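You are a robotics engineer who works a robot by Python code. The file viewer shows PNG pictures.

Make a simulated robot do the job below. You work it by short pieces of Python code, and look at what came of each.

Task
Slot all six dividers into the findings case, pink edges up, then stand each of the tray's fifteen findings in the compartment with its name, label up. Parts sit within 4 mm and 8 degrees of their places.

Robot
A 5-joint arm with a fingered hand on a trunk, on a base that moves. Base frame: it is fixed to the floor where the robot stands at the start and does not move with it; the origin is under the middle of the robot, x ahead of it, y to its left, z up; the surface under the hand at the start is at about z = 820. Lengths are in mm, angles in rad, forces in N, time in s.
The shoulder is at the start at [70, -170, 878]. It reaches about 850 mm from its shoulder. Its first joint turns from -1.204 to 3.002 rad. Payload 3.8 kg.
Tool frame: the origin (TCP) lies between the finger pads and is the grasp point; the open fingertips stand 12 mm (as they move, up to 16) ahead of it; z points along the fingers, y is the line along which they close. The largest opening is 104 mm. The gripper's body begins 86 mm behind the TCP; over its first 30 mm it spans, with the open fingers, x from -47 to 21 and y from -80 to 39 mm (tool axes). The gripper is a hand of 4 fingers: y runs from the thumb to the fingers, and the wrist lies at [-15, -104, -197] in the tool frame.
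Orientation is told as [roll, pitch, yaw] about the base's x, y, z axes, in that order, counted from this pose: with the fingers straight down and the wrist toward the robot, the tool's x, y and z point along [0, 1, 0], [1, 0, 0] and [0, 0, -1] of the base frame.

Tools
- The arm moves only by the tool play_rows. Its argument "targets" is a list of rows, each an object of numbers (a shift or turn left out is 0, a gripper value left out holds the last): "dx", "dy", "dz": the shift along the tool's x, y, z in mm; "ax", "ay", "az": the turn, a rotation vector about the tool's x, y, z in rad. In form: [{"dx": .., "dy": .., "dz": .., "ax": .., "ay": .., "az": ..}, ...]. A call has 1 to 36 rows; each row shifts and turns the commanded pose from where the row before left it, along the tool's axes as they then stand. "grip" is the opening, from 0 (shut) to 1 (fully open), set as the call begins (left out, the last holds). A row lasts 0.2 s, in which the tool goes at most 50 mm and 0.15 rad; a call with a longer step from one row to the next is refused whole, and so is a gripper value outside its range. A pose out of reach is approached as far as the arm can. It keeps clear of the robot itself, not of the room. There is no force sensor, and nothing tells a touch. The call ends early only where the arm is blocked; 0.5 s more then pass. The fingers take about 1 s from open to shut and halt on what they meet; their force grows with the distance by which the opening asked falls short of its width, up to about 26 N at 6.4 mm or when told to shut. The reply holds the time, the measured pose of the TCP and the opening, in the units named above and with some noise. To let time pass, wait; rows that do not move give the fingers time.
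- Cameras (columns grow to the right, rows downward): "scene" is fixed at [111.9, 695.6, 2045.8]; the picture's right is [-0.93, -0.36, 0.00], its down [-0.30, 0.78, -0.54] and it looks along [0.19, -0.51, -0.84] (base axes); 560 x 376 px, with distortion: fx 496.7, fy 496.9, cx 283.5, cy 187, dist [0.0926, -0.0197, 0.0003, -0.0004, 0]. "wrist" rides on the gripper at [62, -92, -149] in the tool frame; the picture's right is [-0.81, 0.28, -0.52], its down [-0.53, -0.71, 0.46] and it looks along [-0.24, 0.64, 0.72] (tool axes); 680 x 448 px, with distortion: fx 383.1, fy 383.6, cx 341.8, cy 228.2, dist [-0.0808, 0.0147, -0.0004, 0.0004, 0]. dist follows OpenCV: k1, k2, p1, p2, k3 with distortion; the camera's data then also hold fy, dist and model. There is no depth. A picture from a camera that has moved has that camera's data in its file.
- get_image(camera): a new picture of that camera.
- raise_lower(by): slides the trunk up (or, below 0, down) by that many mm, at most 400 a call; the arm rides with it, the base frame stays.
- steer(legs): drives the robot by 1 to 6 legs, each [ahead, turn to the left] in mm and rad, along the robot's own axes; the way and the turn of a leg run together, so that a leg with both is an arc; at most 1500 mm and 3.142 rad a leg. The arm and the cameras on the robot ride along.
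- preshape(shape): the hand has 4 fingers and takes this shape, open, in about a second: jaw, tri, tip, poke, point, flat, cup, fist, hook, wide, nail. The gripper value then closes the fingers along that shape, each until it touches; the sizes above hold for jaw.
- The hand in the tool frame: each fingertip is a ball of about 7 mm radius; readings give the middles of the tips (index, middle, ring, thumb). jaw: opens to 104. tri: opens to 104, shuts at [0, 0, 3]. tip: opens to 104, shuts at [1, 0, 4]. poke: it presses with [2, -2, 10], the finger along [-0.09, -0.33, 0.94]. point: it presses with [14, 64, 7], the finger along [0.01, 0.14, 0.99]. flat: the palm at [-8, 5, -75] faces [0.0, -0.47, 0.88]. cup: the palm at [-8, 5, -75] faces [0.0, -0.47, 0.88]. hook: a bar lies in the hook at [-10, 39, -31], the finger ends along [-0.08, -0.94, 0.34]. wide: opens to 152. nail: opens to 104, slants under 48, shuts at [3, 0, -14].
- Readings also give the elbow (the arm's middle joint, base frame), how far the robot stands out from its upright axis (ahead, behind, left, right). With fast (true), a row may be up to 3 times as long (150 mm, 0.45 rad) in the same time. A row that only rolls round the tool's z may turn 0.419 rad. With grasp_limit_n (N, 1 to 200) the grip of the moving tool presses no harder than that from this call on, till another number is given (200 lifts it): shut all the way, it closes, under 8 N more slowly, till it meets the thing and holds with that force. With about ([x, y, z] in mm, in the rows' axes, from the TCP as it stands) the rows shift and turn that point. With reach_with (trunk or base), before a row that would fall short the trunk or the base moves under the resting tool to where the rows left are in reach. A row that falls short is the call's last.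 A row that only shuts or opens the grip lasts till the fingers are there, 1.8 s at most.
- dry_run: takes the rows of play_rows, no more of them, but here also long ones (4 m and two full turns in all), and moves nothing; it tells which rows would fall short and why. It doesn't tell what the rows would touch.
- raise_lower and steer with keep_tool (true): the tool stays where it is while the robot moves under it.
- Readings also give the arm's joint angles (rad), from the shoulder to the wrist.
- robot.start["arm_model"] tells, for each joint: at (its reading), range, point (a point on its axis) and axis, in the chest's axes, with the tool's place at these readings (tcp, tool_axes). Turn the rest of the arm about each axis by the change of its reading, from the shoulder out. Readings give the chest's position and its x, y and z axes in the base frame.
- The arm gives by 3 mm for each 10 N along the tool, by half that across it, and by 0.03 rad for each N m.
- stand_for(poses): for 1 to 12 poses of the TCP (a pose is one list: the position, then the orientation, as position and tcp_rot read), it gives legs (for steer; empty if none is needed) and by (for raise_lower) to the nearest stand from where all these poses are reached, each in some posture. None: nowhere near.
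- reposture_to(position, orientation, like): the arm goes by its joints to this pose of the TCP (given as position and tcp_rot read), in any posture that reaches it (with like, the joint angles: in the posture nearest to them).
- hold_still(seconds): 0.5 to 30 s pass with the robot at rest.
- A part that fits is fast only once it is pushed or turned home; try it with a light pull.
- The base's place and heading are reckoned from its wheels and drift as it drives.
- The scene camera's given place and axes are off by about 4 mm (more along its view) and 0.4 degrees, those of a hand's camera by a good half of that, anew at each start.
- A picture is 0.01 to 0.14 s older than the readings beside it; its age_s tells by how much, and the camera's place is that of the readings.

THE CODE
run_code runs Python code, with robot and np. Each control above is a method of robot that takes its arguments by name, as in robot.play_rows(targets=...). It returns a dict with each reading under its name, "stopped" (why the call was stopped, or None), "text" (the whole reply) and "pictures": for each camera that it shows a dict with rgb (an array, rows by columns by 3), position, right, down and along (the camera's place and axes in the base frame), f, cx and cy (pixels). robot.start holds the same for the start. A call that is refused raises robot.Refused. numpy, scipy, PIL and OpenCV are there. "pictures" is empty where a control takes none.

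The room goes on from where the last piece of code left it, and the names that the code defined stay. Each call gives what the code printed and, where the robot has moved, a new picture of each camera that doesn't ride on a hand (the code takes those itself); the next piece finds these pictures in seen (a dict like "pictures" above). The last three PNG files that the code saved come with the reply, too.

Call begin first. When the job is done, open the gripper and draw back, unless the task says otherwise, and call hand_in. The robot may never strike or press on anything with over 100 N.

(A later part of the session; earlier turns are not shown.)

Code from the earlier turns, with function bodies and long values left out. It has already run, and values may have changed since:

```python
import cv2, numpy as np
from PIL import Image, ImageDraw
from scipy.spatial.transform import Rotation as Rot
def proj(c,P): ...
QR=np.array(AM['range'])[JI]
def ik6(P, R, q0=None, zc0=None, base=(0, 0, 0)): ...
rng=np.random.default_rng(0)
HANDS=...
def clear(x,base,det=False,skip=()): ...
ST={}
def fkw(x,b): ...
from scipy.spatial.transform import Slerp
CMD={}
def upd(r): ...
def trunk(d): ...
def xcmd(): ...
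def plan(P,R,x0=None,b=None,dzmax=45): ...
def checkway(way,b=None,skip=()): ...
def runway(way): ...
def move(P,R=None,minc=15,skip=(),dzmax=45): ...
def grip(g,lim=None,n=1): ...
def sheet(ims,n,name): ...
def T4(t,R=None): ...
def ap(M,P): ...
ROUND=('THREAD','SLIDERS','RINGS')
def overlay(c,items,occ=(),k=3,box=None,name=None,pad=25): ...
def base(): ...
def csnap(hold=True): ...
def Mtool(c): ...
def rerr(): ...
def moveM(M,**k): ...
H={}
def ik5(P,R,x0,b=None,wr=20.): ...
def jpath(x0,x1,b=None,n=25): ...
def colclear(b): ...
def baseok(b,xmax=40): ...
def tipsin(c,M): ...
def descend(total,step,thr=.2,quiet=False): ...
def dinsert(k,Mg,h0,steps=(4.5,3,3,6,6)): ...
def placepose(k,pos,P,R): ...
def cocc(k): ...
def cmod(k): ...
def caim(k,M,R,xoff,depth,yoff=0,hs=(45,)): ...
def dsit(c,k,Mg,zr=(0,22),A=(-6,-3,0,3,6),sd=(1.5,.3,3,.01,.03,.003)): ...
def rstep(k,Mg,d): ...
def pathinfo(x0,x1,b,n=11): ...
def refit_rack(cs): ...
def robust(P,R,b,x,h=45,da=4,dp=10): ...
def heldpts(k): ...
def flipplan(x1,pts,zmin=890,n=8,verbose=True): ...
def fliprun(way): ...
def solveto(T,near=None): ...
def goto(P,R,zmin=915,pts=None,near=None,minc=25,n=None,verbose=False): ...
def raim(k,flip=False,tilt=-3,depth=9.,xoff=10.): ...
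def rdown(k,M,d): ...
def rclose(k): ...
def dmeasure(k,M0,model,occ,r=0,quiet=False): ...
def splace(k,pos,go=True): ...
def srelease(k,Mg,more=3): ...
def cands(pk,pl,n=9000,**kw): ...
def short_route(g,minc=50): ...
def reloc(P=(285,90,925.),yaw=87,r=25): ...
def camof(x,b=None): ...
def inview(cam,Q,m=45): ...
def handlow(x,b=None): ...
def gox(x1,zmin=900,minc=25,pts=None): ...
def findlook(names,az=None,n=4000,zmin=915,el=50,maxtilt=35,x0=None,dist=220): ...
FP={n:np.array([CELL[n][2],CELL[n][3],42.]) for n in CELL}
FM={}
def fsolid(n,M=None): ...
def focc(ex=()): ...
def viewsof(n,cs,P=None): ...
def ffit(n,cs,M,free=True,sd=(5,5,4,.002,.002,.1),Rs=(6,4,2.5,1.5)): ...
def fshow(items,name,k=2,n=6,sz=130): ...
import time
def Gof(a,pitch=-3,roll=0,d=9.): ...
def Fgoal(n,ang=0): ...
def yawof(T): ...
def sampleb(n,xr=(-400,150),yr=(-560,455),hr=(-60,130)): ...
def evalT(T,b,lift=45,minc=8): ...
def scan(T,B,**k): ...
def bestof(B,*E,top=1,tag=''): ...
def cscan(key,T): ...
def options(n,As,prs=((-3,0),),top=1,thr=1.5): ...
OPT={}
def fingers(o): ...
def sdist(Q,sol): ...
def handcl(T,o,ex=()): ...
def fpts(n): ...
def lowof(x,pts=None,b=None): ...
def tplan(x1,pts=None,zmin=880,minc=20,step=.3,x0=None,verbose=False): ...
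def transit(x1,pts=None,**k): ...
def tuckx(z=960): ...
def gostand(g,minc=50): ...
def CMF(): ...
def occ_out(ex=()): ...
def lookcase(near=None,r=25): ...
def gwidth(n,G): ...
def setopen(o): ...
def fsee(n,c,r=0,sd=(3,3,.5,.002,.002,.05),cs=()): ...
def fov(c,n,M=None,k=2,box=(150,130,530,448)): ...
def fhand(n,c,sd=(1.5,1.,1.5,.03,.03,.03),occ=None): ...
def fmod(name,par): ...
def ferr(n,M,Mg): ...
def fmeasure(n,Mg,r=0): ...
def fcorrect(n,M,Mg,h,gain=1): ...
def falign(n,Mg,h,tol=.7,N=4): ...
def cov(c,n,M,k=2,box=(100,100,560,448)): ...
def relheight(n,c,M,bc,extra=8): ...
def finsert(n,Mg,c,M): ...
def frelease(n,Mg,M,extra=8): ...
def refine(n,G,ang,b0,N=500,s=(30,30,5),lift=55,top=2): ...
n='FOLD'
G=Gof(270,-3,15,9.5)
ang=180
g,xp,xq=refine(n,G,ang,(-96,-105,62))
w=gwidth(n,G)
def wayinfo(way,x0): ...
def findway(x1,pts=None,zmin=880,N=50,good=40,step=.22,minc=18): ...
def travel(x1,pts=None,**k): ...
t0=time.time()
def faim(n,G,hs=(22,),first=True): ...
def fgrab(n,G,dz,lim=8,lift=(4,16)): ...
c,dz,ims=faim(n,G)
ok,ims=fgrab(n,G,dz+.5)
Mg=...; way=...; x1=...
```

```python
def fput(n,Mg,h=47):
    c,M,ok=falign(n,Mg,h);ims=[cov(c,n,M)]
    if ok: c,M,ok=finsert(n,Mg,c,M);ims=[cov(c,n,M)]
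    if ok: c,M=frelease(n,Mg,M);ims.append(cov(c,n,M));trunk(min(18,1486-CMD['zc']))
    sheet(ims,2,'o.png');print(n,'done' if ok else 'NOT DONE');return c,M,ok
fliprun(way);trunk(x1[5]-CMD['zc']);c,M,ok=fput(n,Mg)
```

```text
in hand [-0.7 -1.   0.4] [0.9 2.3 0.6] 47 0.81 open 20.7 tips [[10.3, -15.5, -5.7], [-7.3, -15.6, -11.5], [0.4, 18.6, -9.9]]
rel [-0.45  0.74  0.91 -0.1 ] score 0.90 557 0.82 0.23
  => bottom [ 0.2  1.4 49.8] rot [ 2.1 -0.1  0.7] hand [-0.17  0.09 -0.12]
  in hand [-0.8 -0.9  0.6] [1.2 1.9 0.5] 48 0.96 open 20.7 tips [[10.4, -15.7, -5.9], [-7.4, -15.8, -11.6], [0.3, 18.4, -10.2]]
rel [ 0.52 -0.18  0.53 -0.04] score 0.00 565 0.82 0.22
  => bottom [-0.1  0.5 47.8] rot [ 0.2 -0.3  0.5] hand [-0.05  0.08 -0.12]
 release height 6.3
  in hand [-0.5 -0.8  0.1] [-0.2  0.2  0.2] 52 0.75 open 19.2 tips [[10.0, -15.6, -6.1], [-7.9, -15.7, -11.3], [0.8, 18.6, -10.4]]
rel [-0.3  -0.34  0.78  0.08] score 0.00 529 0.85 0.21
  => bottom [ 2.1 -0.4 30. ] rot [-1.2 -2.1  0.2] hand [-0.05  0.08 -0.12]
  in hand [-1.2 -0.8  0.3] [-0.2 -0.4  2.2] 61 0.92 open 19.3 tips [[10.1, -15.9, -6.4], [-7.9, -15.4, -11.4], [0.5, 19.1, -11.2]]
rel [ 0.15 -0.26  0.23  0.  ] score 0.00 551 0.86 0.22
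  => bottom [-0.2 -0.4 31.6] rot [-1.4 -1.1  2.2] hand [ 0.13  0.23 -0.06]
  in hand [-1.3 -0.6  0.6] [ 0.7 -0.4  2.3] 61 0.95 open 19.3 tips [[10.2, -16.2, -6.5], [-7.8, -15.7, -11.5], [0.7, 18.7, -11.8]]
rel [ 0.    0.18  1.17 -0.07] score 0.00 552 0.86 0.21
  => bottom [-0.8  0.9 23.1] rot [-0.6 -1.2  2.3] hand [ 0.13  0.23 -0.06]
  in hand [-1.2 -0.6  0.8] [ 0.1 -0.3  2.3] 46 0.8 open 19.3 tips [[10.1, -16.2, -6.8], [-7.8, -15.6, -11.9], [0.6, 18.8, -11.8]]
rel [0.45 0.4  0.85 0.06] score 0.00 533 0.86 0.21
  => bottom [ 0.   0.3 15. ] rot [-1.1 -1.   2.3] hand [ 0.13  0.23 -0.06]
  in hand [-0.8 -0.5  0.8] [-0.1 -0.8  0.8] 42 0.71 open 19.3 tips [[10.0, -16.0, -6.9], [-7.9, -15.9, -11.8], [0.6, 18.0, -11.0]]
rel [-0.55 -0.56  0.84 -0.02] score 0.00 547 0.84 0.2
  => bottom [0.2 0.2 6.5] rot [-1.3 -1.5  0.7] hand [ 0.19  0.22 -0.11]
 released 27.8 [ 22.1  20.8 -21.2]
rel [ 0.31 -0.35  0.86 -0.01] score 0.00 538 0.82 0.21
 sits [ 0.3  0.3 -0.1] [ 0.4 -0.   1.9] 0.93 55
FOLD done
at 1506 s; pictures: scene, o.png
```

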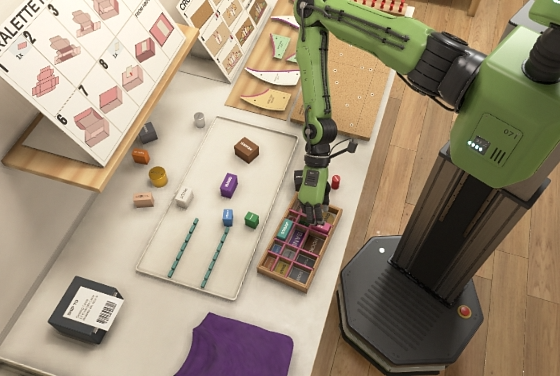

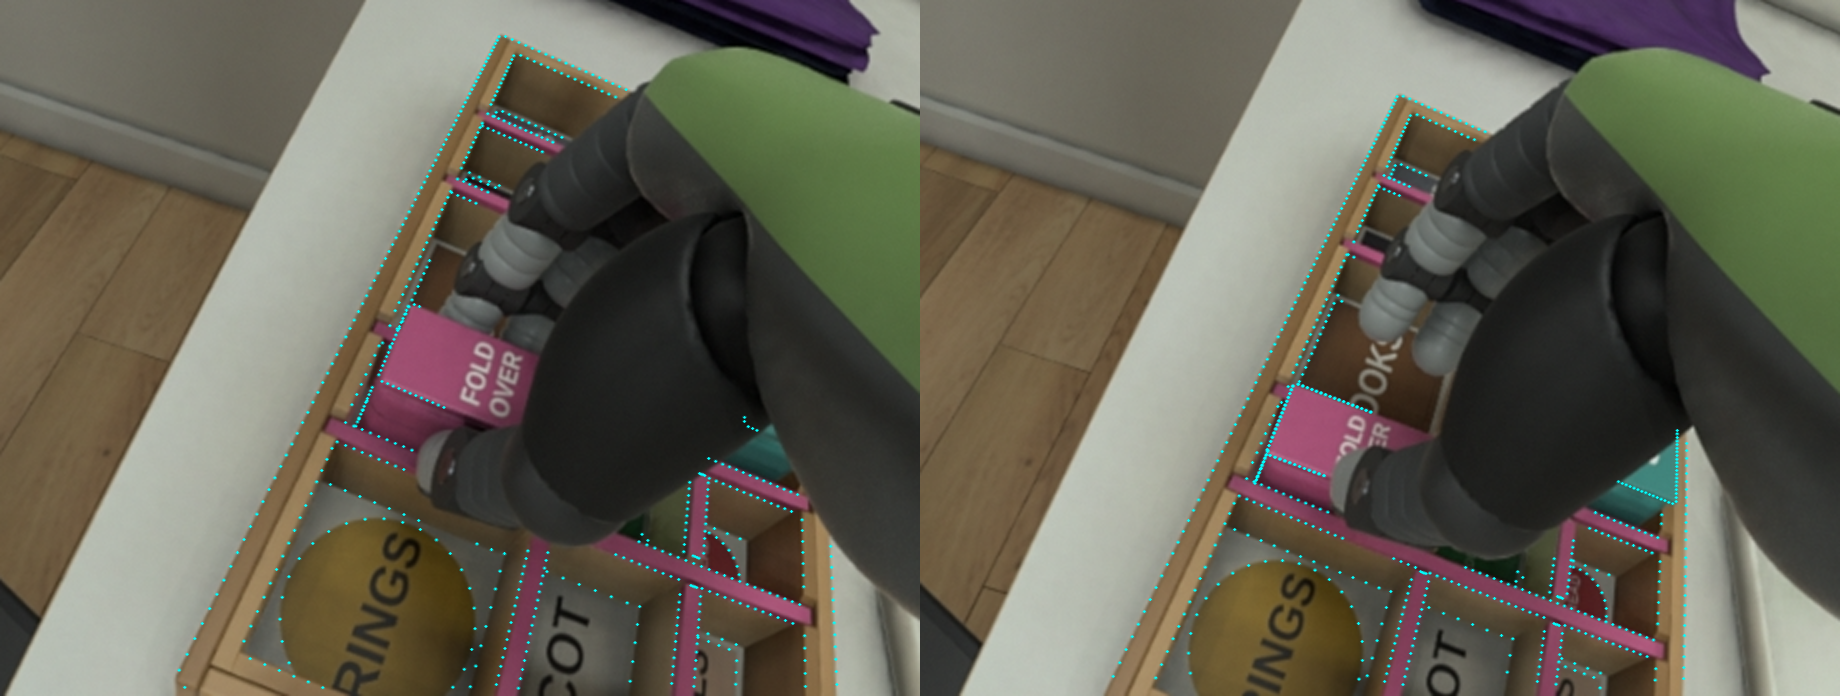

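```python
def wallcl(T,o):
    S=fingers(o);Q=ap(T,S[:,:3]);f=((894-.057*Q[:,1]-Q[:,0])-S[:,3]);Q=ap(T,HANDS[:,:3]);h=((894-.057*Q[:,1]-Q[:,0])-HANDS[:,3]);return round(f.min(),1),round(h.min(),1)
def tipdepth(G,w): return (-ap(G,[[9,w/2+6,3.8],[-8.5,w/2+6,3.8],[0,-w/2-6,2.6]])[:,2]).round(1)
n='BOWS';t0=time.time()
for p,r in ((-4,30),(-4,36),(-7,26),(-7,32),(-10,26)):
    G=Gof(270,p,r,12);print(p,r,'wall',wallcl(FM[n]@G,39+10),'depth',tipdepth(G,39),handcl(FM[n]@G,49,[n]))
    try: refine(n,G,180,(10,-168,78),N=700,s=(45,60,9),top=1)
    except IndexError: pass
print(time.time()-t0)
```

```text
-4 30 wall (np.float64(17.2), np.float64(29.4)) depth [ 6.  14.7 13. ] (14.6, 'table')
BOWS none
-4 36 wall (np.float64(19.1), np.float64(33.2)) depth [ 5.2 15.4 13.1] (13.8, 'table')
BOWS 2.50 n=41 [  -3. -164.   79.] [  -0.04    0.92    0.5    -0.41    2.38 1364.53] m0.47 c28 [ 0.3 10.2 14.7] | [  -0.6     1.87    2.35   -0.17    2.24 1105.43] m0.16 c77 [2.  0.9 7.9]
-7 26 wall (np.float64(17.0), np.float64(29.0)) depth [ 5.2 12.9 14.3] (13.0, 'table')
BOWS 2.02 n=13 [ -40. -160.   72.] [   0.46    0.92    0.27   -0.52    1.78 1313.7 ] m0.23 c18 [1.6 2.7 9.6] | [  -0.42    2.17    2.38   -0.14    2.38 1035.98] m0.13 c91 [ 3.2  1.7 11.3]
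-7 32 wall (np.float64(19.1), np.float64(32.9)) depth [ 4.4 13.6 14.4] (13.0, 'table')
BOWS 2.42 n=54 [ -31. -185.   77.] [   0.24    0.93    0.36   -0.47    2.06 1329.43] m0.33 c28 [ 1.1  4.9 12.1] | [  -0.5     1.99    2.3    -0.12    2.3  1069.13] m0.21 c80 [2.4 1.5 8.8]
-10 26 wall (np.float64(18.6), np.float64(31.4)) depth [ 4.  11.5 15.6] (11.4, 'table')
BOWS 2.35 n=60 [ -31. -241.   82.] [   0.31    0.97    0.38   -0.67    1.97 1301.1 ] m0.35 c26 [1.5 4.5 7.3] | [  -0.46    2.09    2.27   -0.2     2.37 1047.95] m0.25 c84 [2.4 1.6 8.7]
9.710494995117188
at 1506 s; pictures: none, as the robot has not moved
```

```python
G=Gof(270,-6,33,12.7);ang=180;w=gwidth(n,G);g,xp,xq=refine(n,G,ang,(-15,-175,78),N=1500,s=(30,45,5),top=3);print(w,tipdepth(G,w))
gostand(g);c=lookcase(near=xq)
x1=solveto(T4([0,0,42])@FM[n]@G,near=xp);print(x1.round(2),clear(x1,base(),det=True));way=findway(x1,zmin=876,N=100)
for x in way: print(fkw(x,base())[0].round(),x.round(2),round(clear(x,base())))
print(solveto(T4([0,0,50])@Fgoal(n,ang)@G,near=xq))
```

```text
BOWS 2.45 n=235 [   4. -122.   80.] [  -0.74    2.22    1.97   -1.12   -2.82 1361.51] m0.19 c56 [ 1.5 19.3 10.5] | [  -0.76    1.61    2.4    -0.29    1.89 1167.32] m0.12 c79 [1.7 1.1 6.8]
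BOWS 2.45 n=235 [  -7. -167.   79.] [   0.03    0.92    0.44   -0.43    2.28 1361.94] m0.41 c27 [ 0.6  7.6 13.6] | [  -0.61    1.85    2.37   -0.23    2.17 1110.96] m0.15 c79 [2.  0.5 8. ]
BOWS 2.45 n=235 [  -9. -184.   81.] [   0.07    0.92    0.4    -0.43    2.26 1358.7 ] m0.36 c27 [ 0.7  6.3 13.6] | [  -0.59    1.87    2.33   -0.21    2.21 1104.88] m0.18 c79 [2.  0.5 7.9]
39.3 [ 5.4 14.9 14.6]
[[0.0, -1.14], [101.95, 0.0], [0.0, 1.32]] [94. 44.]
tcp [384.028 134.584 959.8  ] rpy [  0.1   0.1 118.2] open 27.8 base [   4.  -121.6   79.9] q [  -0.993    1.637    2.059   -0.134    1.133 1395.8  ] t 1518.2
rel [ 0.61 -1.83  0.98 -0.1 ] score 0.89 1525 0.76 0.26
tcp [320.854 134.976 931.3  ] rpy [ -0.2  -2.9 123.5] open 27.8 base [   3.6 -120.6   79.9] q [  -0.974    1.628    2.253   -0.257    1.058 1338.7  ] t 1521.0
[  -0.15    0.93    0.49   -0.38    2.42 1417.12] {'shelf': np.float64(159.8188212068354), 'poster': np.float64(64.23296207468394), 'wall2': np.float64(829.1323652895286), 'printer': np.float64(408.7496940055998), 'basket': np.float64(594.3310558930084), 'poster2': np.float64(171.98714060722233), 'table': np.float64(114.91756860507485), 'shelf2': np.float64(42.05748487575367), 'shelf3': np.float64(35.64315359347182), 'wall_0': np.float64(103.53814355614219), 'wall_1': np.float64(31.087839958122913), 'wall_2': np.float64(27.671340182371466), 'wall_3': np.float64(72.75034143875422), 'wall_4': np.float64(124.03083926944129), 'wall_5': np.float64(185.18679964718228), 'wall_6': np.float64(406.70446661096355), 'br1': np.float64(75.0725134234519), 'br2': np.float64(217.62437913670965), 'br1h': np.float64(50.631002813224896), 'br2h': np.float64(208.47693671826644)}
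 way: clear 28 tilt 33 len 1.8 n=9
[430. 118. 912.] [  -0.95    1.41    2.03   -0.38    1.26 1374.75] 109
[519.  48. 914.] [  -0.93    1.19    1.82   -0.51    1.47 1433.05] 134
[564. -66. 900.] [  -0.9     0.97    1.6    -0.64    1.67 1477.79] 134
[628. -53. 901.] [  -0.78    0.97    1.41   -0.6     1.8  1477.79] 97
[687. -45. 908.] [  -0.65    0.96    1.23   -0.56    1.92 1477.79] 62
[740. -44. 900.] [  -0.53    0.95    1.04   -0.51    2.05 1458.84] 48
[784. -49. 903.] [  -0.4     0.94    0.86   -0.47    2.17 1448.74] 36
[819. -61. 903.] [  -0.27    0.94    0.67   -0.42    2.3  1436.07] 29
[843. -77. 900.] [  -0.15    0.93    0.49   -0.38    2.42 1422.93] 28
[  -0.763    1.595    2.394   -0.286    1.879 1220.051]
at 1521 s; pictures: scene
```

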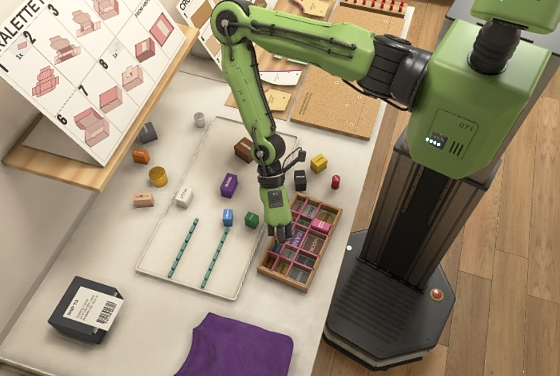

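```python
setopen(w+10);fliprun(way[:-2]);c=csnap();M,inf=fsee(n,c,r=6)
im=overlay(c,[(M,fmod(n,FP[n]))],k=2,box=(0,0,680,448))
for uv in proj(c,[[882-.057*y,y,820.5] for y in range(-300,200,10)]): cv2.circle(im,(int(uv[0]*2),int(uv[1]*2)),2,(255,0,0),-1)
Image.fromarray(im).save('o.png');cB=c
```

```text
open 46.7 gap 48.9 [[8.4, 31.3, 3.7], [-8.2, 31.2, 3.6], [0.5, -32.2, 3.4]]
 see BOWS [ 1.5  1.6 -0.1  0.5] 0.81 75 [0.472 0.173 0.013]
at 1536 s; pictures: scene, o.png
```

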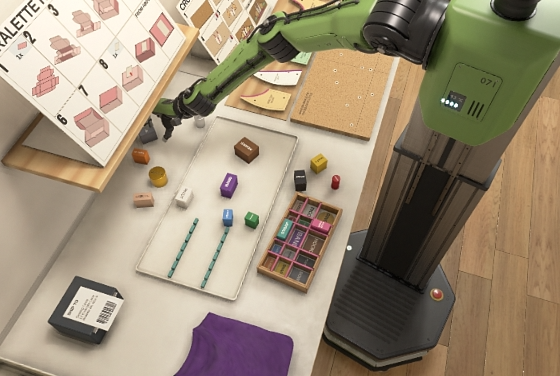

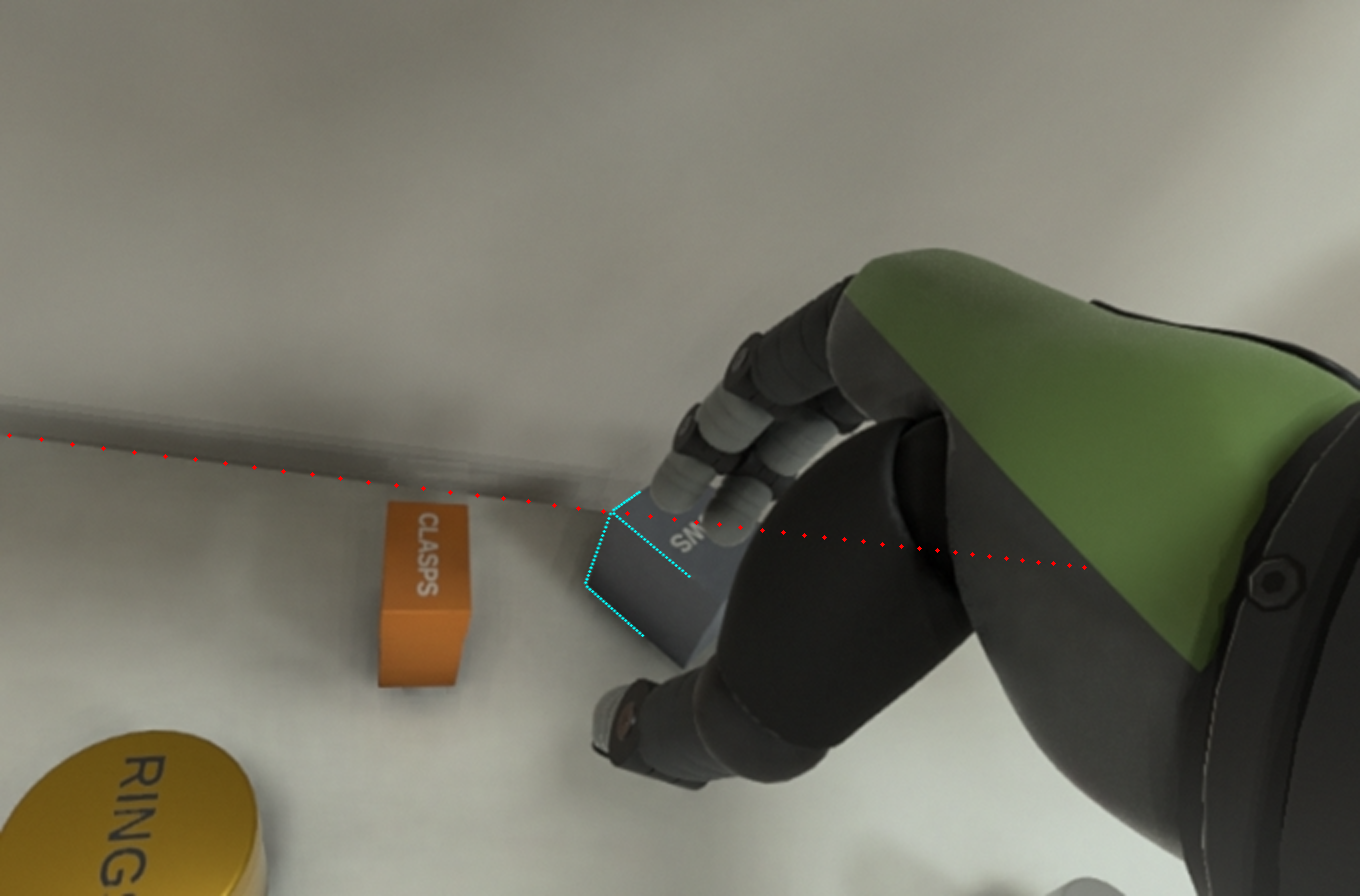

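```python
FM[n]=M;fliprun(way[-2:]);trunk(x1[5]-CMD['zc']);c,dz,ims=faim(n,G,hs=(26,));sheet(ims,2,'o.png');print(dz,rerr(),wallcl(Mtool(c),49))
```

```text
see BOWS [ 0.4 -0.4  0.3 -0.4] 0.83 99 [0.228 0.094 0.004]
 see BOWS [ 0.1 -0.3 -0.   0.3] 0.83 77 [0.33  0.132 0.007]
 aim [ -0.6   0.  -25.9] [[8.1, -31.8, 20.9], [-6.5, -31.9, 11.8], [0.9, 31.6, 10.3]]
25.90295213133834 [0.184 0.009 0.02 ] (np.float64(16.3), np.float64(29.8))
at 1543 s; pictures: scene, o.png
```

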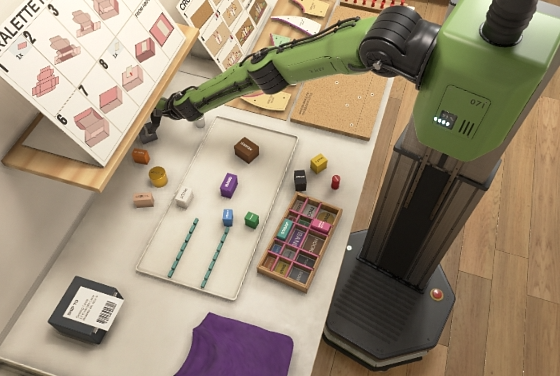

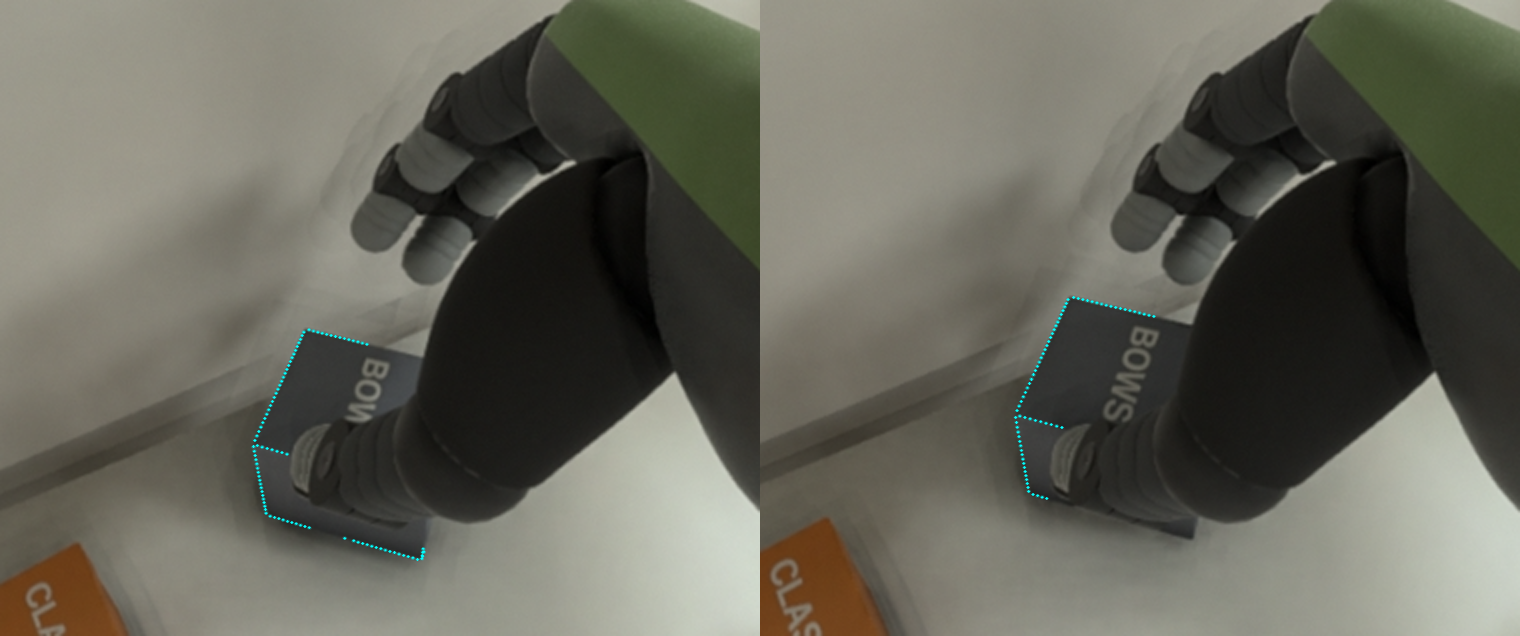

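```python
ok,ims=fgrab(n,G,dz+.5);sheet(ims,2,'o.png');print(ok)
def planput(n,ang,xq,h=50,N=80,zmin=875):
    Mg=Fgoal(n,ang);x1=solveto(T4([0,0,h])@Mg@np.linalg.inv(H['Mt']),near=xq);print(x1.round(2));way=findway(x1,ap(H['Mt'],fpts(n)),zmin=zmin,N=N)
    print([(fkw(x,base())[0].round().astype(int).tolist(),round(clear(x,base()))) for x in way]);return Mg,x1,way
if ok: Mg,x1,way=planput(n,ang,xq)
```

```text
in hand [-0.3  0.9  0.2] [-0.1  0.2 -0. ] 75 0.76 open 46.6 tips [[8.2, -32.1, -5.3], [-6.5, -32.3, -14.3], [0.7, 31.2, -15.9]]
  in hand [-0.9 -0.   0.3] [ 0.4 -1.4 -0.3] 73 0.81 open 36.3 tips [[8.5, -25.0, -6.6], [-6.8, -25.9, -15.0], [0.6, 25.2, -14.9]]
  in hand [-1.3  0.4 -0.1] [ 0.3 -3.3  0.5] 75 0.73 open 36.4 tips [[8.4, -25.5, -6.5], [-7.9, -25.9, -13.6], [0.1, 24.5, -15.3]]
  in hand [-1.1 -0.1 -0.7] [-0.3 -3.2  0.5] 74 0.74 open 36.4 tips [[8.2, -24.9, -6.1], [-8.0, -25.2, -13.2], [-0.0, 25.2, -14.4]]
True
[  -0.76    1.64    2.44   -0.38    1.89 1216.92]
 way: clear 22 tilt 31 len 2.0 n=10
[([827, -34, 907], 26), ([796, 5, 908], 28), ([753, 38, 909], 38), ([700, 65, 910], 53), ([637, 84, 911], 78), ([593, 157, 970], 70), ([524, 209, 1023], 71), ([437, 234, 978], 110), ([342, 229, 1017], 99), ([250, 195, 968], 94)]
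at 1553 s; pictures: scene, o.png
```

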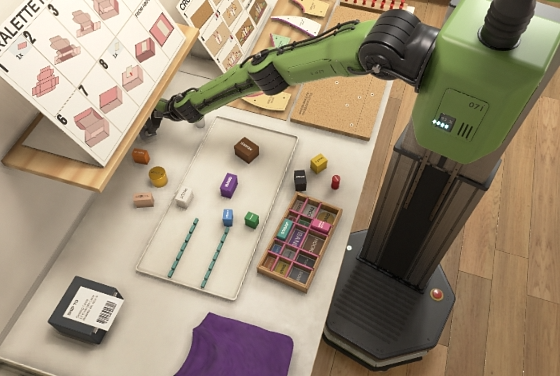

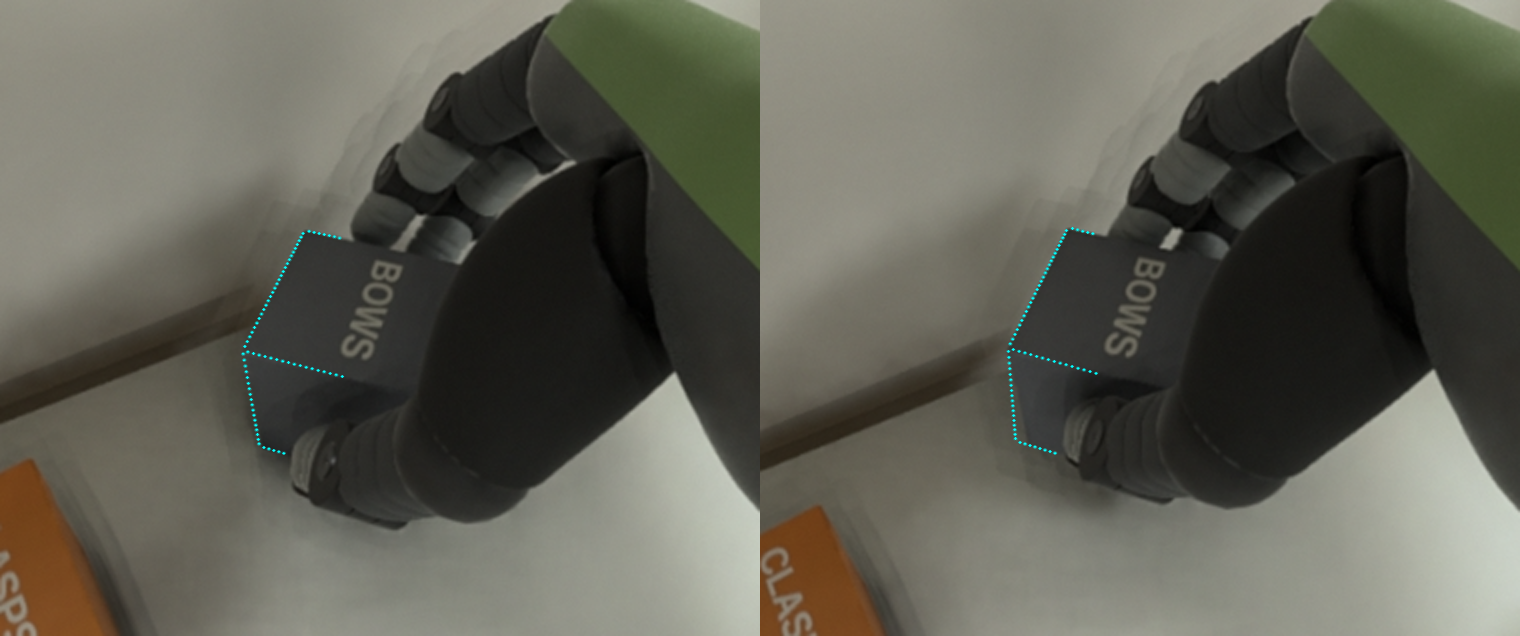

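```python
fliprun(way);trunk(x1[5]-CMD['zc']);c,M,ok=fput(n,Mg)
```

```text
in hand [-1.   0.3 -0.2] [-1.5 -2.1  0.9] 73 0.84 open 34.9 tips [[7.8, -24.9, -6.6], [-7.3, -25.0, -15.9], [0.7, 25.4, -13.8]]
rel [0.   0.57 0.95 0.08] score 0.92 368 0.87 0.21
  => bottom [-0.2 -0.  50.1] rot [-1.4  1.1  0.3] hand [ 0.21  0.08 -0.05]
 release height 10.6
  in hand [-0.7  0.5  0.3] [-1.4 -1.8 -0.1] 72 0.83 open 35.1 tips [[7.9, -25.0, -7.0], [-7.1, -25.3, -16.4], [1.2, 25.0, -14.0]]
rel [-0.39  0.73  0.68  0.01] score 0.00 347 0.85 0.25
  => bottom [-0.2  0.7 31.1] rot [-1.3  1.4 -0.6] hand [0.15 0.08 0.06]
  in hand [-0.8  0.7  0.4] [-1.3 -2.1 -0.1] 72 0.85 open 35.1 tips [[8.0, -25.2, -7.1], [-7.1, -25.5, -16.4], [1.2, 24.8, -14.1]]
rel [ 0.94 -0.38  0.92 -0.06] score 0.00 342 0.85 0.27
  => bottom [-0.4  1.1 23.5] rot [-1.1  1.2 -0.7] hand [ 0.15 -0.03  0.05]
  in hand [0.3 0.9 0.9] [-1.7 -0.4  0.2] 65 0.71 open 35.1 tips [[7.0, -25.4, -7.5], [-7.8, -25.6, -17.2], [-0.6, 23.3, -14.7]]
rel [-0.41  0.17  0.83  0.08] score 0.00 346 0.86 0.24
  => bottom [ 0.2  0.7 15.8] rot [-1.5  2.8 -0.3] hand [ 0.15 -0.03  0.05]
  in hand [1.6 1.3 1.4] [-1.6  0.3  0.1] 64 0.75 open 35.1 tips [[5.8, -25.7, -7.9], [-8.9, -25.9, -17.8], [-1.8, 23.0, -15.2]]
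rel [ 0.09 -0.11  0.9   0.03] score 0.00 351 0.82 0.24
  => bottom [ 0.8  1.2 12. ] rot [-1.5  3.6 -0.5] hand [ 0.15 -0.03  0.05]
 released 44.9 [ 29.7  29.5 -30.6]
rel [ 0.33 -0.63  0.86 -0.06] score 0.00 339 0.84 0.23
 sits [-0.3 -1.6  0.1] [-0.1  0.   0.2] 0.86 59
BOWS done
at 1583 s; pictures: scene, o.png
```

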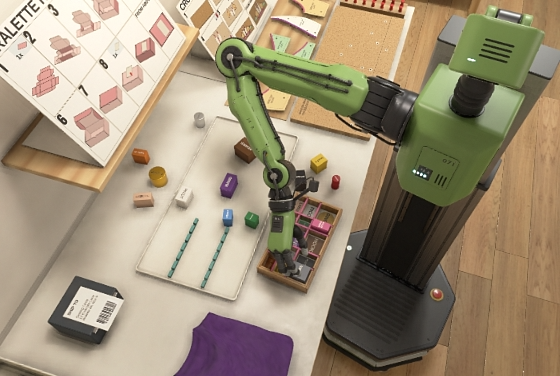

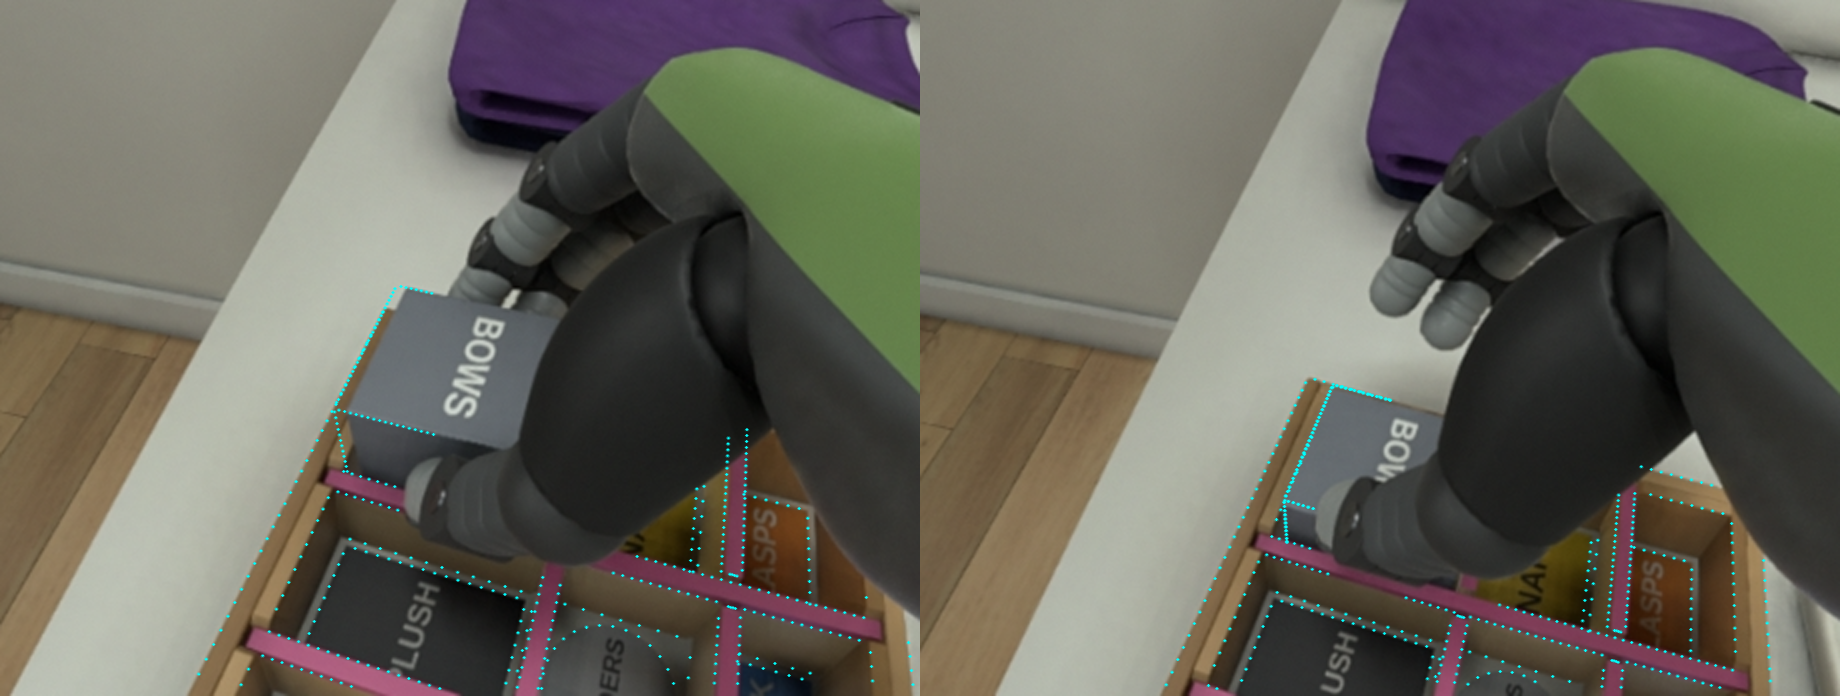

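```python
t0=time.time();CACHE={};BA=sampleb(7000,xr=(-200,140),hr=(-10,125))
OPT['CLASPS']=options('CLASPS',(0,),((-3,25),(-3,35),(-3,42)),thr=1.)+options('CLASPS',(180,),((-3,-25),(-3,-35),(-3,-42)),thr=1.)+options('CLASPS',(90,),((-8,20),(-8,-20),(-10,0)),thr=.5)
OPT['LABELS']=options('LABELS',(0,),((-3,20),(-3,28)),thr=1.5)+options('LABELS',(90,),((-8,-10),(-6,-22)),thr=1.5)
print(time.time()-t0)
```

```text
CLASPS a0 p-3 r35 ang0: -81->-3  1.88 n=6 [118. 397.  16.] [   0.3    0.8    1.5   -1.3    1.8 1175.1] m0.67 c25 | [  -1.     0.6    1.8    0.2    1.2 1414.3] m0.11 c85
CLASPS a0 p-3 r35 ang180: -81->177  1.90 n=2 [ -40. -193.   90.] [   0.5    1.1    0.3   -1.2    2.4 1209.8] m0.31 c33 | [  -1.     2.4    1.2    1.6    1.3 1084.2] m0.12 c85
CLASPS a0 p-3 r42 ang0: -81->-3  2.79 n=14 [110. 358.  24.] [   0.     0.9    1.6   -1.3    2.2 1194.2] m0.76 c58 | [  -1.     0.5    1.6    0.4    1.2 1425.5] m0.14 c68
CLASPS a0 p-3 r42 ang180: -81->177  1.75 n=2 [ -32. -147.   87.] [   0.2    1.     0.5   -1.2    2.7 1275.9] m0.31 c48 | [  -1.1    2.4    1.3    1.6    1.3 1100.4] m0.07 c68
CLASPS a180 p-3 r-42 ang0: 99->177  1.81 n=160 [ -37. -113.   67.] [  -0.6    1.6    1.     0.5    0.8 1121.3] m0.54 c15 | [  -0.6    1.9    2.1    0.4    0.3 1106.7] m0.37 c88
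CLASPS a90 p-8 r-20 ang0: 9->87  1.21 n=26 [ -35. -249.   85.] [   0.6    1.     0.4   -0.9    0.7 1228. ] m0.37 c8 | [  -0.1    0.4    2.    -1.     0.1 1313.1] m0.56 c74
CLASPS a90 p-8 r-20 ang180: 9->-93  1.48 n=3 [ -37. -113.   67.] [   0.5    0.9    0.8   -1.     0.6 1255.6] m0.72 c11 | [   0.9    0.1    0.1   -1.8    2.6 1410.9] m0.06 c112
LABELS a0 p-3 r28 ang0: -64->-3  2.74 n=12 [-91. 454.  34.] [   0.6    0.8    0.4   -0.6    1.6 1310.3] m0.37 c50 | [  -0.7    0.9    0.5    1.     1.6 1421.8] m0.46 c99
LABELS a90 p-8 r-10 ang0: 26->87  2.59 n=210 [-83. 315.  52.] [  -0.9    1.6    1.1    0.1    1.9 1219.7] m0.23 c28 | [  -1.1    0.9    1.     1.     0.3 1420.2] m0.08 c118
LABELS a90 p-8 r-10 ang180: 26->-93  2.72 n=18 [ 90. 353.  26.] [  -0.8    1.9    1.8   -0.4    1.8 1199.1] m0.32 c28 | [  -0.8    0.6    2.    -1.8    2.3 1407.9] m0.20 c118
LABELS a90 p-6 r-22 ang0: 26->87  2.90 n=161 [-51. 407.  46.] [  -0.9    1.6    1.2   -0.1    1.7 1240.6] m0.21 c34 | [  -1.     0.8    0.6    1.2    0.  1416.6] m0.18 c114
LABELS a90 p-6 r-22 ang180: 26->-93  2.36 n=6 [134. 395.  13.] [  -0.9    2.3    2.    -0.6    1.9 1157.6] m0.25 c27 | [  -0.6    0.6    1.9   -1.9    1.9 1404.2] m0.11 c114
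110.44265866279602
at 1583 s; pictures: none, as the robot has not moved
```

```python
HANDS=np.array([[-12,-104,-197,48],[-12,-75,-160,45],[-12,-40,-125,45],[-12,0,-95,42],[-12,22,-72,34],[62,-92,-149,32],[9,51,-36,11],[-9,51,-36,11],[-28,42,-45,12]],float)
CACHE={};t0=time.time()
OPT['CLASPS']=options('CLASPS',(90,),((-6,0),(-6,12),(-6,-12),(-6,22),(-6,-22),(-9,12),(-9,-12)),thr=.8)
for p,r in ((-6,12),(-6,-12),(-6,22),(-6,-22)): G=Gof(90,p,r,11);print(p,r,wallcl(FM['CLASPS']@G,49),tipdepth(G,39))
print(time.time()-t0)
```

```text
CLASPS a90 p-6 r22 ang0: 9->87  1.08 n=40 [ -58. -138.   93.] [  -0.8    1.3    0.3    0.6    2.6 1183.3] m0.22 c9 | [  -0.9    1.2    1.7    0.1    1.5 1353.8] m0.29 c103
CLASPS a90 p-6 r-22 ang0: 9->87  0.90 n=21 [ -50. -173.   74.] [   0.7    0.9    0.6   -1.     0.5 1199.7] m0.57 c11 | [  -0.2    0.3    2.    -1.    -0.2 1332.5] m0.52 c78
CLASPS a90 p-9 r12 ang0: 9->87  0.95 n=22 [-66.  76.  43.] [  -1.     2.2    0.8    0.4    2.8 1016.9] m0.18 c8 | [  -0.7    2.     2.3   -0.     1.6 1134.7] m0.18 c109
CLASPS a90 p-9 r-12 ang0: 9->87  0.86 n=10 [ -86. -151.   68.] [   1.     0.9    0.3   -0.7    0.4 1186.8] m0.27 c10 | [  -0.7    2.4    2.4   -0.7    2.  1104. ] m0.15 c115
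-6 12 (np.float64(17.7), np.float64(17.0)) [ 6.8 10.4 12.8]
-6 -12 (np.float64(19.6), np.float64(19.0)) [10.5  6.9 12.8]
-6 22 (np.float64(16.8), np.float64(16.0)) [ 5.3 11.8 12.8]
-6 -22 (np.float64(20.2), np.float64(19.6)) [12.   5.4 12.8]
42.07929229736328
at 1583 s; pictures: none, as the robot has not moved
```

```python
def options(n,As,prs=((-3,0),),top=1,thr=1.5,lift=55,angs=(0,180)):
    out=[]
    for a in As:
        for p,r in prs:
            G=Gof(a,p,r);E1=scan(FM[n]@G,BA,lift=lift);idx=[i for i,e in enumerate(E1) if e is not None]
            if not idx: continue
            for ang in angs:
                T=Fgoal(n,ang)@G;E2=[evalT(T,BA[i],lift=55) for i in idx]
                o=[(min(E1[i][0],e[0]),BA[i],(E1[i],e)) for i,e in zip(idx,E2) if e is not None];o.sort(key=lambda t:-t[0])
                if o and o[0][0]>thr:
                    s,b,es=o[0];out.append((s,a,p,r,ang,o))
                    print('%s a%d p%d r%d ang%d: %.0f->%.0f  %.2f n=%d'%(n,a,p,r,ang,yawof(FM[n]@G),yawof(T),s,len(o)),np.round([b[0],b[1],np.degrees(b[2])]),' | '.join(str(e[1].round(1))+' m%.2f c%.0f'%e[2:4] for e in es))
    return out
t0=time.time();OPT['CLASPS']=options('CLASPS',(90,),((-6,0),(-9,0),(-7,12),(-7,-12),(-7,20),(-7,-20)),thr=.8,lift=28);print(time.time()-t0)
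```

```text
CLASPS a90 p-6 r0 ang0: 9->87  1.02 n=6 [-45. 190.  67.] [  -1.     1.5    0.5    0.4    2.3 1198.5] m0.11 c9 | [  -1.1    0.8    1.8    0.1    0.6 1426.6] m0.09 c123
CLASPS a90 p-9 r0 ang0: 9->87  1.71 n=30 [-50. 199.  65.] [  -1.     1.5    0.6    0.4    2.3 1193.7] m0.18 c18 | [  -1.1    0.8    1.7    0.2    0.5 1421.4] m0.10 c116
CLASPS a90 p-7 r12 ang0: 9->87  1.90 n=152 [-16. 141.  43.] [  -0.9    2.     1.     0.3    2.5 1119.3] m0.23 c14 | [  -1.     1.7    2.3   -0.1    1.2 1231.7] m0.17 c113
CLASPS a90 p-7 r-12 ang0: 9->87  1.40 n=18 [ -64. -144.   68.] [   0.9    0.8    0.2   -0.6    0.4 1248.6] m0.17 c14 | [  -0.7    2.5    2.4   -0.7    2.1 1107.4] m0.07 c120
CLASPS a90 p-7 r-12 ang180: 9->-93  1.79 n=1 [  -5. -180.   74.] [   0.5    0.8    0.4   -0.6    0.8 1348.8] m0.36 c12 | [   0.8    0.1    0.3   -1.9    2.8 1399.8] m0.09 c120
CLASPS a90 p-7 r20 ang0: 9->87  2.01 n=246 [16. 91. 49.] [  -0.8    1.7    1.2    0.2    2.4 1176.5] m0.35 c13 | [  -0.9    1.7    2.4   -0.1    1.4 1208.7] m0.11 c104
CLASPS a90 p-7 r-20 ang0: 9->87  1.87 n=53 [ -13. -172.   82.] [   0.5    0.9    0.3   -0.6    0.8 1337.1] m0.23 c14 | [  -0.3    0.5    2.3   -1.2    0.1 1268. ] m0.23 c41
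CLASPS a90 p-7 r-20 ang180: 9->-93  1.31 n=1 [  28. -151.   64.] [   0.4    0.8    1.2   -1.3    0.6 1212.4] m0.67 c14 | [   0.9   -0.1    0.2   -1.9    2.7 1401.6] m0.13 c114
43.78716707229614
at 1583 s; pictures: none, as the robot has not moved
```

```python
LOCAL=[False]
def lowof(x,pts=None,b=None):
    P,R=fkw(x,base() if b is None else b);S=np.vstack([fingers(ST['opening']),HANDS]+([] if pts is None else [np.c_[pts,np.zeros(len(pts))]]));Q=P+S[:,:3]@R.T;z=Q[:,2]-S[:,3]
    if LOCAL[0] and P[0]>600:
        fl=np.where(Q[:,0]>690,829.,842.)
        for m in FM:
            near=np.hypot(*(Q[:,:2]-FM[m][:2,3]).T)<S[:,3]+20+(FP[m][0]/2 if m in ROUND else np.hypot(*FP[m][:2])/2);fl[near]=np.maximum(fl[near],FM[m][2,3])
        z=z+867.5-fl
    return z.min()
def refine(n,G,ang,b0,N=500,s=(30,30,5),lift=55,top=2):
    b0=np.array([b0[0],b0[1],np.radians(b0[2])]);B=[b0]+[b0+rng.normal(0,1,3)*[s[0],s[1],np.radians(s[2])] for i in range(N)];B=[b for b in B if baseok(b,150) and colclear(b)>35]
    o=bestof(B,scan(FM[n]@G,B,lift=lift),scan(Fgoal(n,ang)@G,B,lift=55),top=top,tag=n);s_,b,es=o[0];return (b[0],b[1],np.degrees(b[2])),es[0][1],es[1][1]
n='CLASPS';G=Gof(90,-8,16,11);ang=0;w=gwidth(n,G);g,xp,xq=refine(n,G,ang,(-10,125,45),N=1000,s=(35,45,6),lift=30,top=3);print(w,tipdepth(G,w),wallcl(FM[n]@G,w+10),handcl(FM[n]@G,w+10,[n]))
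gostand(g);c=lookcase(near=xq)
x1=solveto(T4([0,0,27])@FM[n]@G,near=xp);d=clear(x1,base(),det=True);print(x1.round(2),{k_:round(v) for k_,v in d.items() if v<60});way=findway(x1,zmin=868,N=100,minc=10)
print([(fkw(x,base())[0].round().astype(int).tolist(),round(clear(x,base()))) for x in way]);print(solveto(T4([0,0,50])@Fgoal(n,ang)@G,near=xq))
```

```text
CLASPS 2.07 n=445 [ 12. 121.  49.] [  -0.82    1.68    1.14    0.14    2.35 1186.41] m0.33 c14 [1.3 2.7 4.4] | [  -1.02    1.57    2.35   -0.13    1.18 1244.57] m0.14 c105 [1.1 1.  4.5]
CLASPS 2.07 n=445 [  6. 104.  51.] [  -0.83    1.69    1.13    0.13    2.37 1184.76] m0.32 c14 [1.3 2.7 4.5] | [  -0.99    1.59    2.35   -0.15    1.23 1237.96] m0.16 c105 [1.2 1.  4.7]
CLASPS 2.07 n=445 [ 23. 141.  45.] [  -0.81    1.75    1.19    0.14    2.35 1171.74] m0.34 c14 [1.3 2.9 4.5] | [  -1.02    1.62    2.39   -0.13    1.17 1234.47] m0.12 c105 [1.2 1.  4.8]
39.3 [ 5.3 10.  13.7] (np.float64(18.7), np.float64(18.0)) (13.1, 'table')
[[0.0, 0.24], [174.55, 0.0], [0.0, -0.37], [70.33, 0.0], [0.0, -0.41]] [89. 26.]
tcp [469.752 140.512 959.6  ] rpy [ 0.2 -0.1 86.9] open 44.9 base [ 12.5 118.7  48.6] q [  -0.993    1.634    2.061   -0.134    1.131 1395.1  ] t 1599.2
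rel [-0.73 -1.12  0.77 -0.43] score 0.84 1681 0.72 0.32
tcp [333.34   80.295 929.4  ] rpy [ 0.1 -2.9 63.7] open 44.9 base [ 13.4 116.7  49. ] q [  -1.044    0.691    2.145   -0.368    0.525 1449.3  ] t 1606.6
[  -0.82    1.69    1.16    0.12    2.35 1212.82] {'poster': 39, 'shelf2': 24, 'shelf3': 17, 'wall_2': 27, 'wall_3': 15, 'wall_4': 23, 'br1h': 30}
 way: clear 14 tilt 32 len 1.8 n=10
[([400, 89, 923], 185), ([477, 100, 931], 182), ([560, 110, 955], 109), ([645, 118, 953], 70), ([728, 121, 950], 39), ([803, 117, 972], 16), ([806, 79, 915], 30), ([809, 48, 909], 23), ([813, 24, 896], 21), ([817, 9, 885], 14)]
[  -1.004    1.583    2.369   -0.149    1.196 1288.564]
at 1607 s; pictures: scene
```

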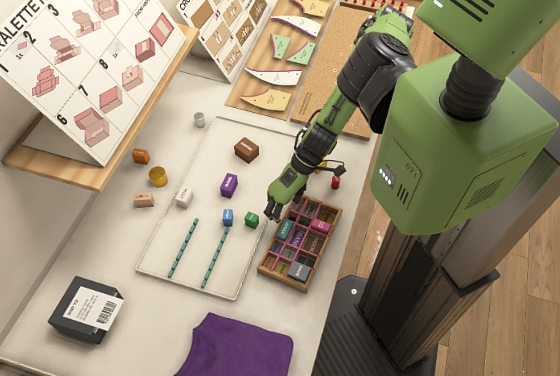

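```python
Th=T4([0,0,27])@FM[n]@G
for dx,dy,dz in ((-170,0,25),(-170,30,25),(-130,0,15),(-60,0,0)):
    try:
        Tv=T4([dx,dy,dz])@Th;xv=solveto(Tv,near=x1);wv=plan(Th[:3,3],Th[:3,:3],x0=xv,dzmax=10);print(dx,dy,xv.round(2),len(wv),np.round(checkway(wv)),[round(clear(x,base())) for x in wv])
    except Exception as e: print(dx,dy,e)
```

```text
-170 0 [  -0.58    0.96    1.37   -0.15    1.59 1443.37] 18 [  4. 882.] [102, 94, 87, 80, 74, 68, 62, 58, 54, 50, 43, 36, 30, 26, 22, 19, 17, 15]
-170 30 [  -0.6     1.03    1.52   -0.28    1.66 1415.62] 19 [  5. 882.] [99, 92, 85, 78, 72, 66, 61, 56, 52, 49, 44, 39, 33, 28, 24, 21, 18, 17, 15]
-130 0 [  -0.66    1.19    1.43   -0.17    1.82 1374.45] 14 [  4. 882.] [76, 70, 65, 60, 56, 51, 44, 37, 32, 27, 22, 19, 18, 15]
-60 0 [  -0.76    1.49    1.34   -0.06    2.14 1281.18] 7 [  5. 881.] [42, 36, 30, 25, 21, 19, 15]
at 1607 s; pictures: none, as the robot has not moved
```

```python
def line5(xs,pts_to,R,step=20,held=None,verbose=True):
    b=base();X=[xs.copy()];P0=fkw(xs,b)[0]
    for P1 in pts_to:
        P1=np.array(P1,float);m=int(np.ceil(np.linalg.norm(P1-P0)/step))
        for t in np.linspace(0,1,m+1)[1:]:
            x,e,er=ik5(P0+(P1-P0)*t,R,X[-1]);c_,sc,Ps=jpath(X[-1],x,n=4);X.append(x);P,R_=fkw(x,b)
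            if verbose: print('   ',P.round(),'e %.1f'%e,er.round(0),'c %.0f sc %.0f low %.0f'%(c_,sc,lowof(x,held)),x.round(2))
        P0=P1
    return X
X=line5(x1,[Th[:3,3]+[-60,0,6],Th[:3,3]+[-190,0,35]],Th[:3,:3])
```

```text
[802.   9. 882.] e 0.4 [-5.  0. -5.] c 15 sc 204 low 869 [  -0.8     1.66    1.1     0.3     2.32 1212.82]
    [787.   9. 884.] e 0.6 [-9. -0. -8.] c 15 sc 204 low 871 [  -0.79    1.65    1.06    0.44    2.32 1212.82]
    [772.   9. 885.] e 0.7 [-13.  -1. -11.] c 14 sc 205 low 871 [  -0.8     1.64    1.02    0.56    2.32 1212.82]
    [757.   9. 886.] e 0.9 [-17.  -1. -14.] c 14 sc 205 low 871 [  -0.8     1.63    1.      0.66    2.32 1212.82]
    [739.   9. 891.] e 1.0 [-21.  -2. -18.] c 14 sc 205 low 873 [  -0.8     1.63    0.97    0.79    2.32 1212.82]
    [721.   9. 895.] e 1.1 [-25.  -2. -21.] c 14 sc 205 low 876 [  -0.81    1.62    0.95    0.9     2.31 1212.82]
    [702.   9. 899.] e 1.2 [-29.  -2. -24.] c 16 sc 205 low 879 [  -0.81    1.61    0.94    1.      2.31 1212.82]
    [684.   9. 903.] e 1.3 [-32.  -3. -27.] c 18 sc 205 low 883 [  -0.81    1.6     0.93    1.09    2.31 1212.82]
    [665.   9. 907.] e 1.5 [-36.  -3. -30.] c 21 sc 205 low 886 [  -0.82    1.59    0.93    1.17    2.3  1212.82]
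    [647.   9. 911.] e 1.6 [-39.  -3. -33.] c 25 sc 205 low 890 [  -0.82    1.58    0.93    1.25    2.3  1212.82]
    [628.   9. 915.] e 1.7 [-43.  -3. -36.] c 30 sc 205 low 893 [  -0.83    1.57    0.94    1.32    2.29 1212.82]
at 1607 s; pictures: none, as the robot has not moved
```

```python
def slideplan(P,R,x0,step):
    b=base();P0,R0=fkw(x0,b);P=np.array(P,float);m=int(max(1,np.ceil(np.linalg.norm((P-P0)[:2])/step),np.ceil(Rot.from_matrix(R@R0.T).magnitude()/.03)));sl=Slerp([0,1],Rot.from_matrix([R0,R]));way=[x0]
    for t in np.linspace(0,1,m+1)[1:]:
        x,e=ik6(P0+(P-P0)*t,sl(t).as_matrix(),way[-1][:5],way[-1][5],b);assert e<.3;way.append(x)
    return way
def slide(P,R,step=5,minc=10):
    way=slideplan(P,R,xcmd(),step);c_,z=checkway(way);print(' slide clear %.0f zmin %.0f n %d'%(c_,z,len(way)))
    if c_<minc: raise RuntimeError('slide clearance')
    runway(way)
Th=T4([0,0,24])@FM[n]@G;Tv=T4([-160,10,25])@Th;xv=solveto(Tv,near=x1);setopen(w+10);travel(xv,zmin=885)
slide(Th[:3,3]+[-45,0,3],Th[:3,:3],10,minc=15);c=csnap();M,inf=fsee(n,c,r=6);Image.fromarray(overlay(c,[(M,fmod(n,FP[n]))],k=2,box=(0,0,680,448))).save('o.png');print(rerr())
```

```text
open 48.4 gap 48.9 [[8.7, 31.3, 3.9], [-8.1, 31.9, 4.1], [-0.4, -31.9, 2.9]]
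 way: clear 51 tilt 18 len 1.2 n=6
 slide clear 24 zmin 883 n 13
trunk differs 1371.8461089436587 1370.2
 see CLASPS [ 2.3  0.5  0.1 -0.6] 0.84 73 [0.465 0.122 0.006]
[0.058 0.017 0.226]
at 1636 s; pictures: scene, o.png
```

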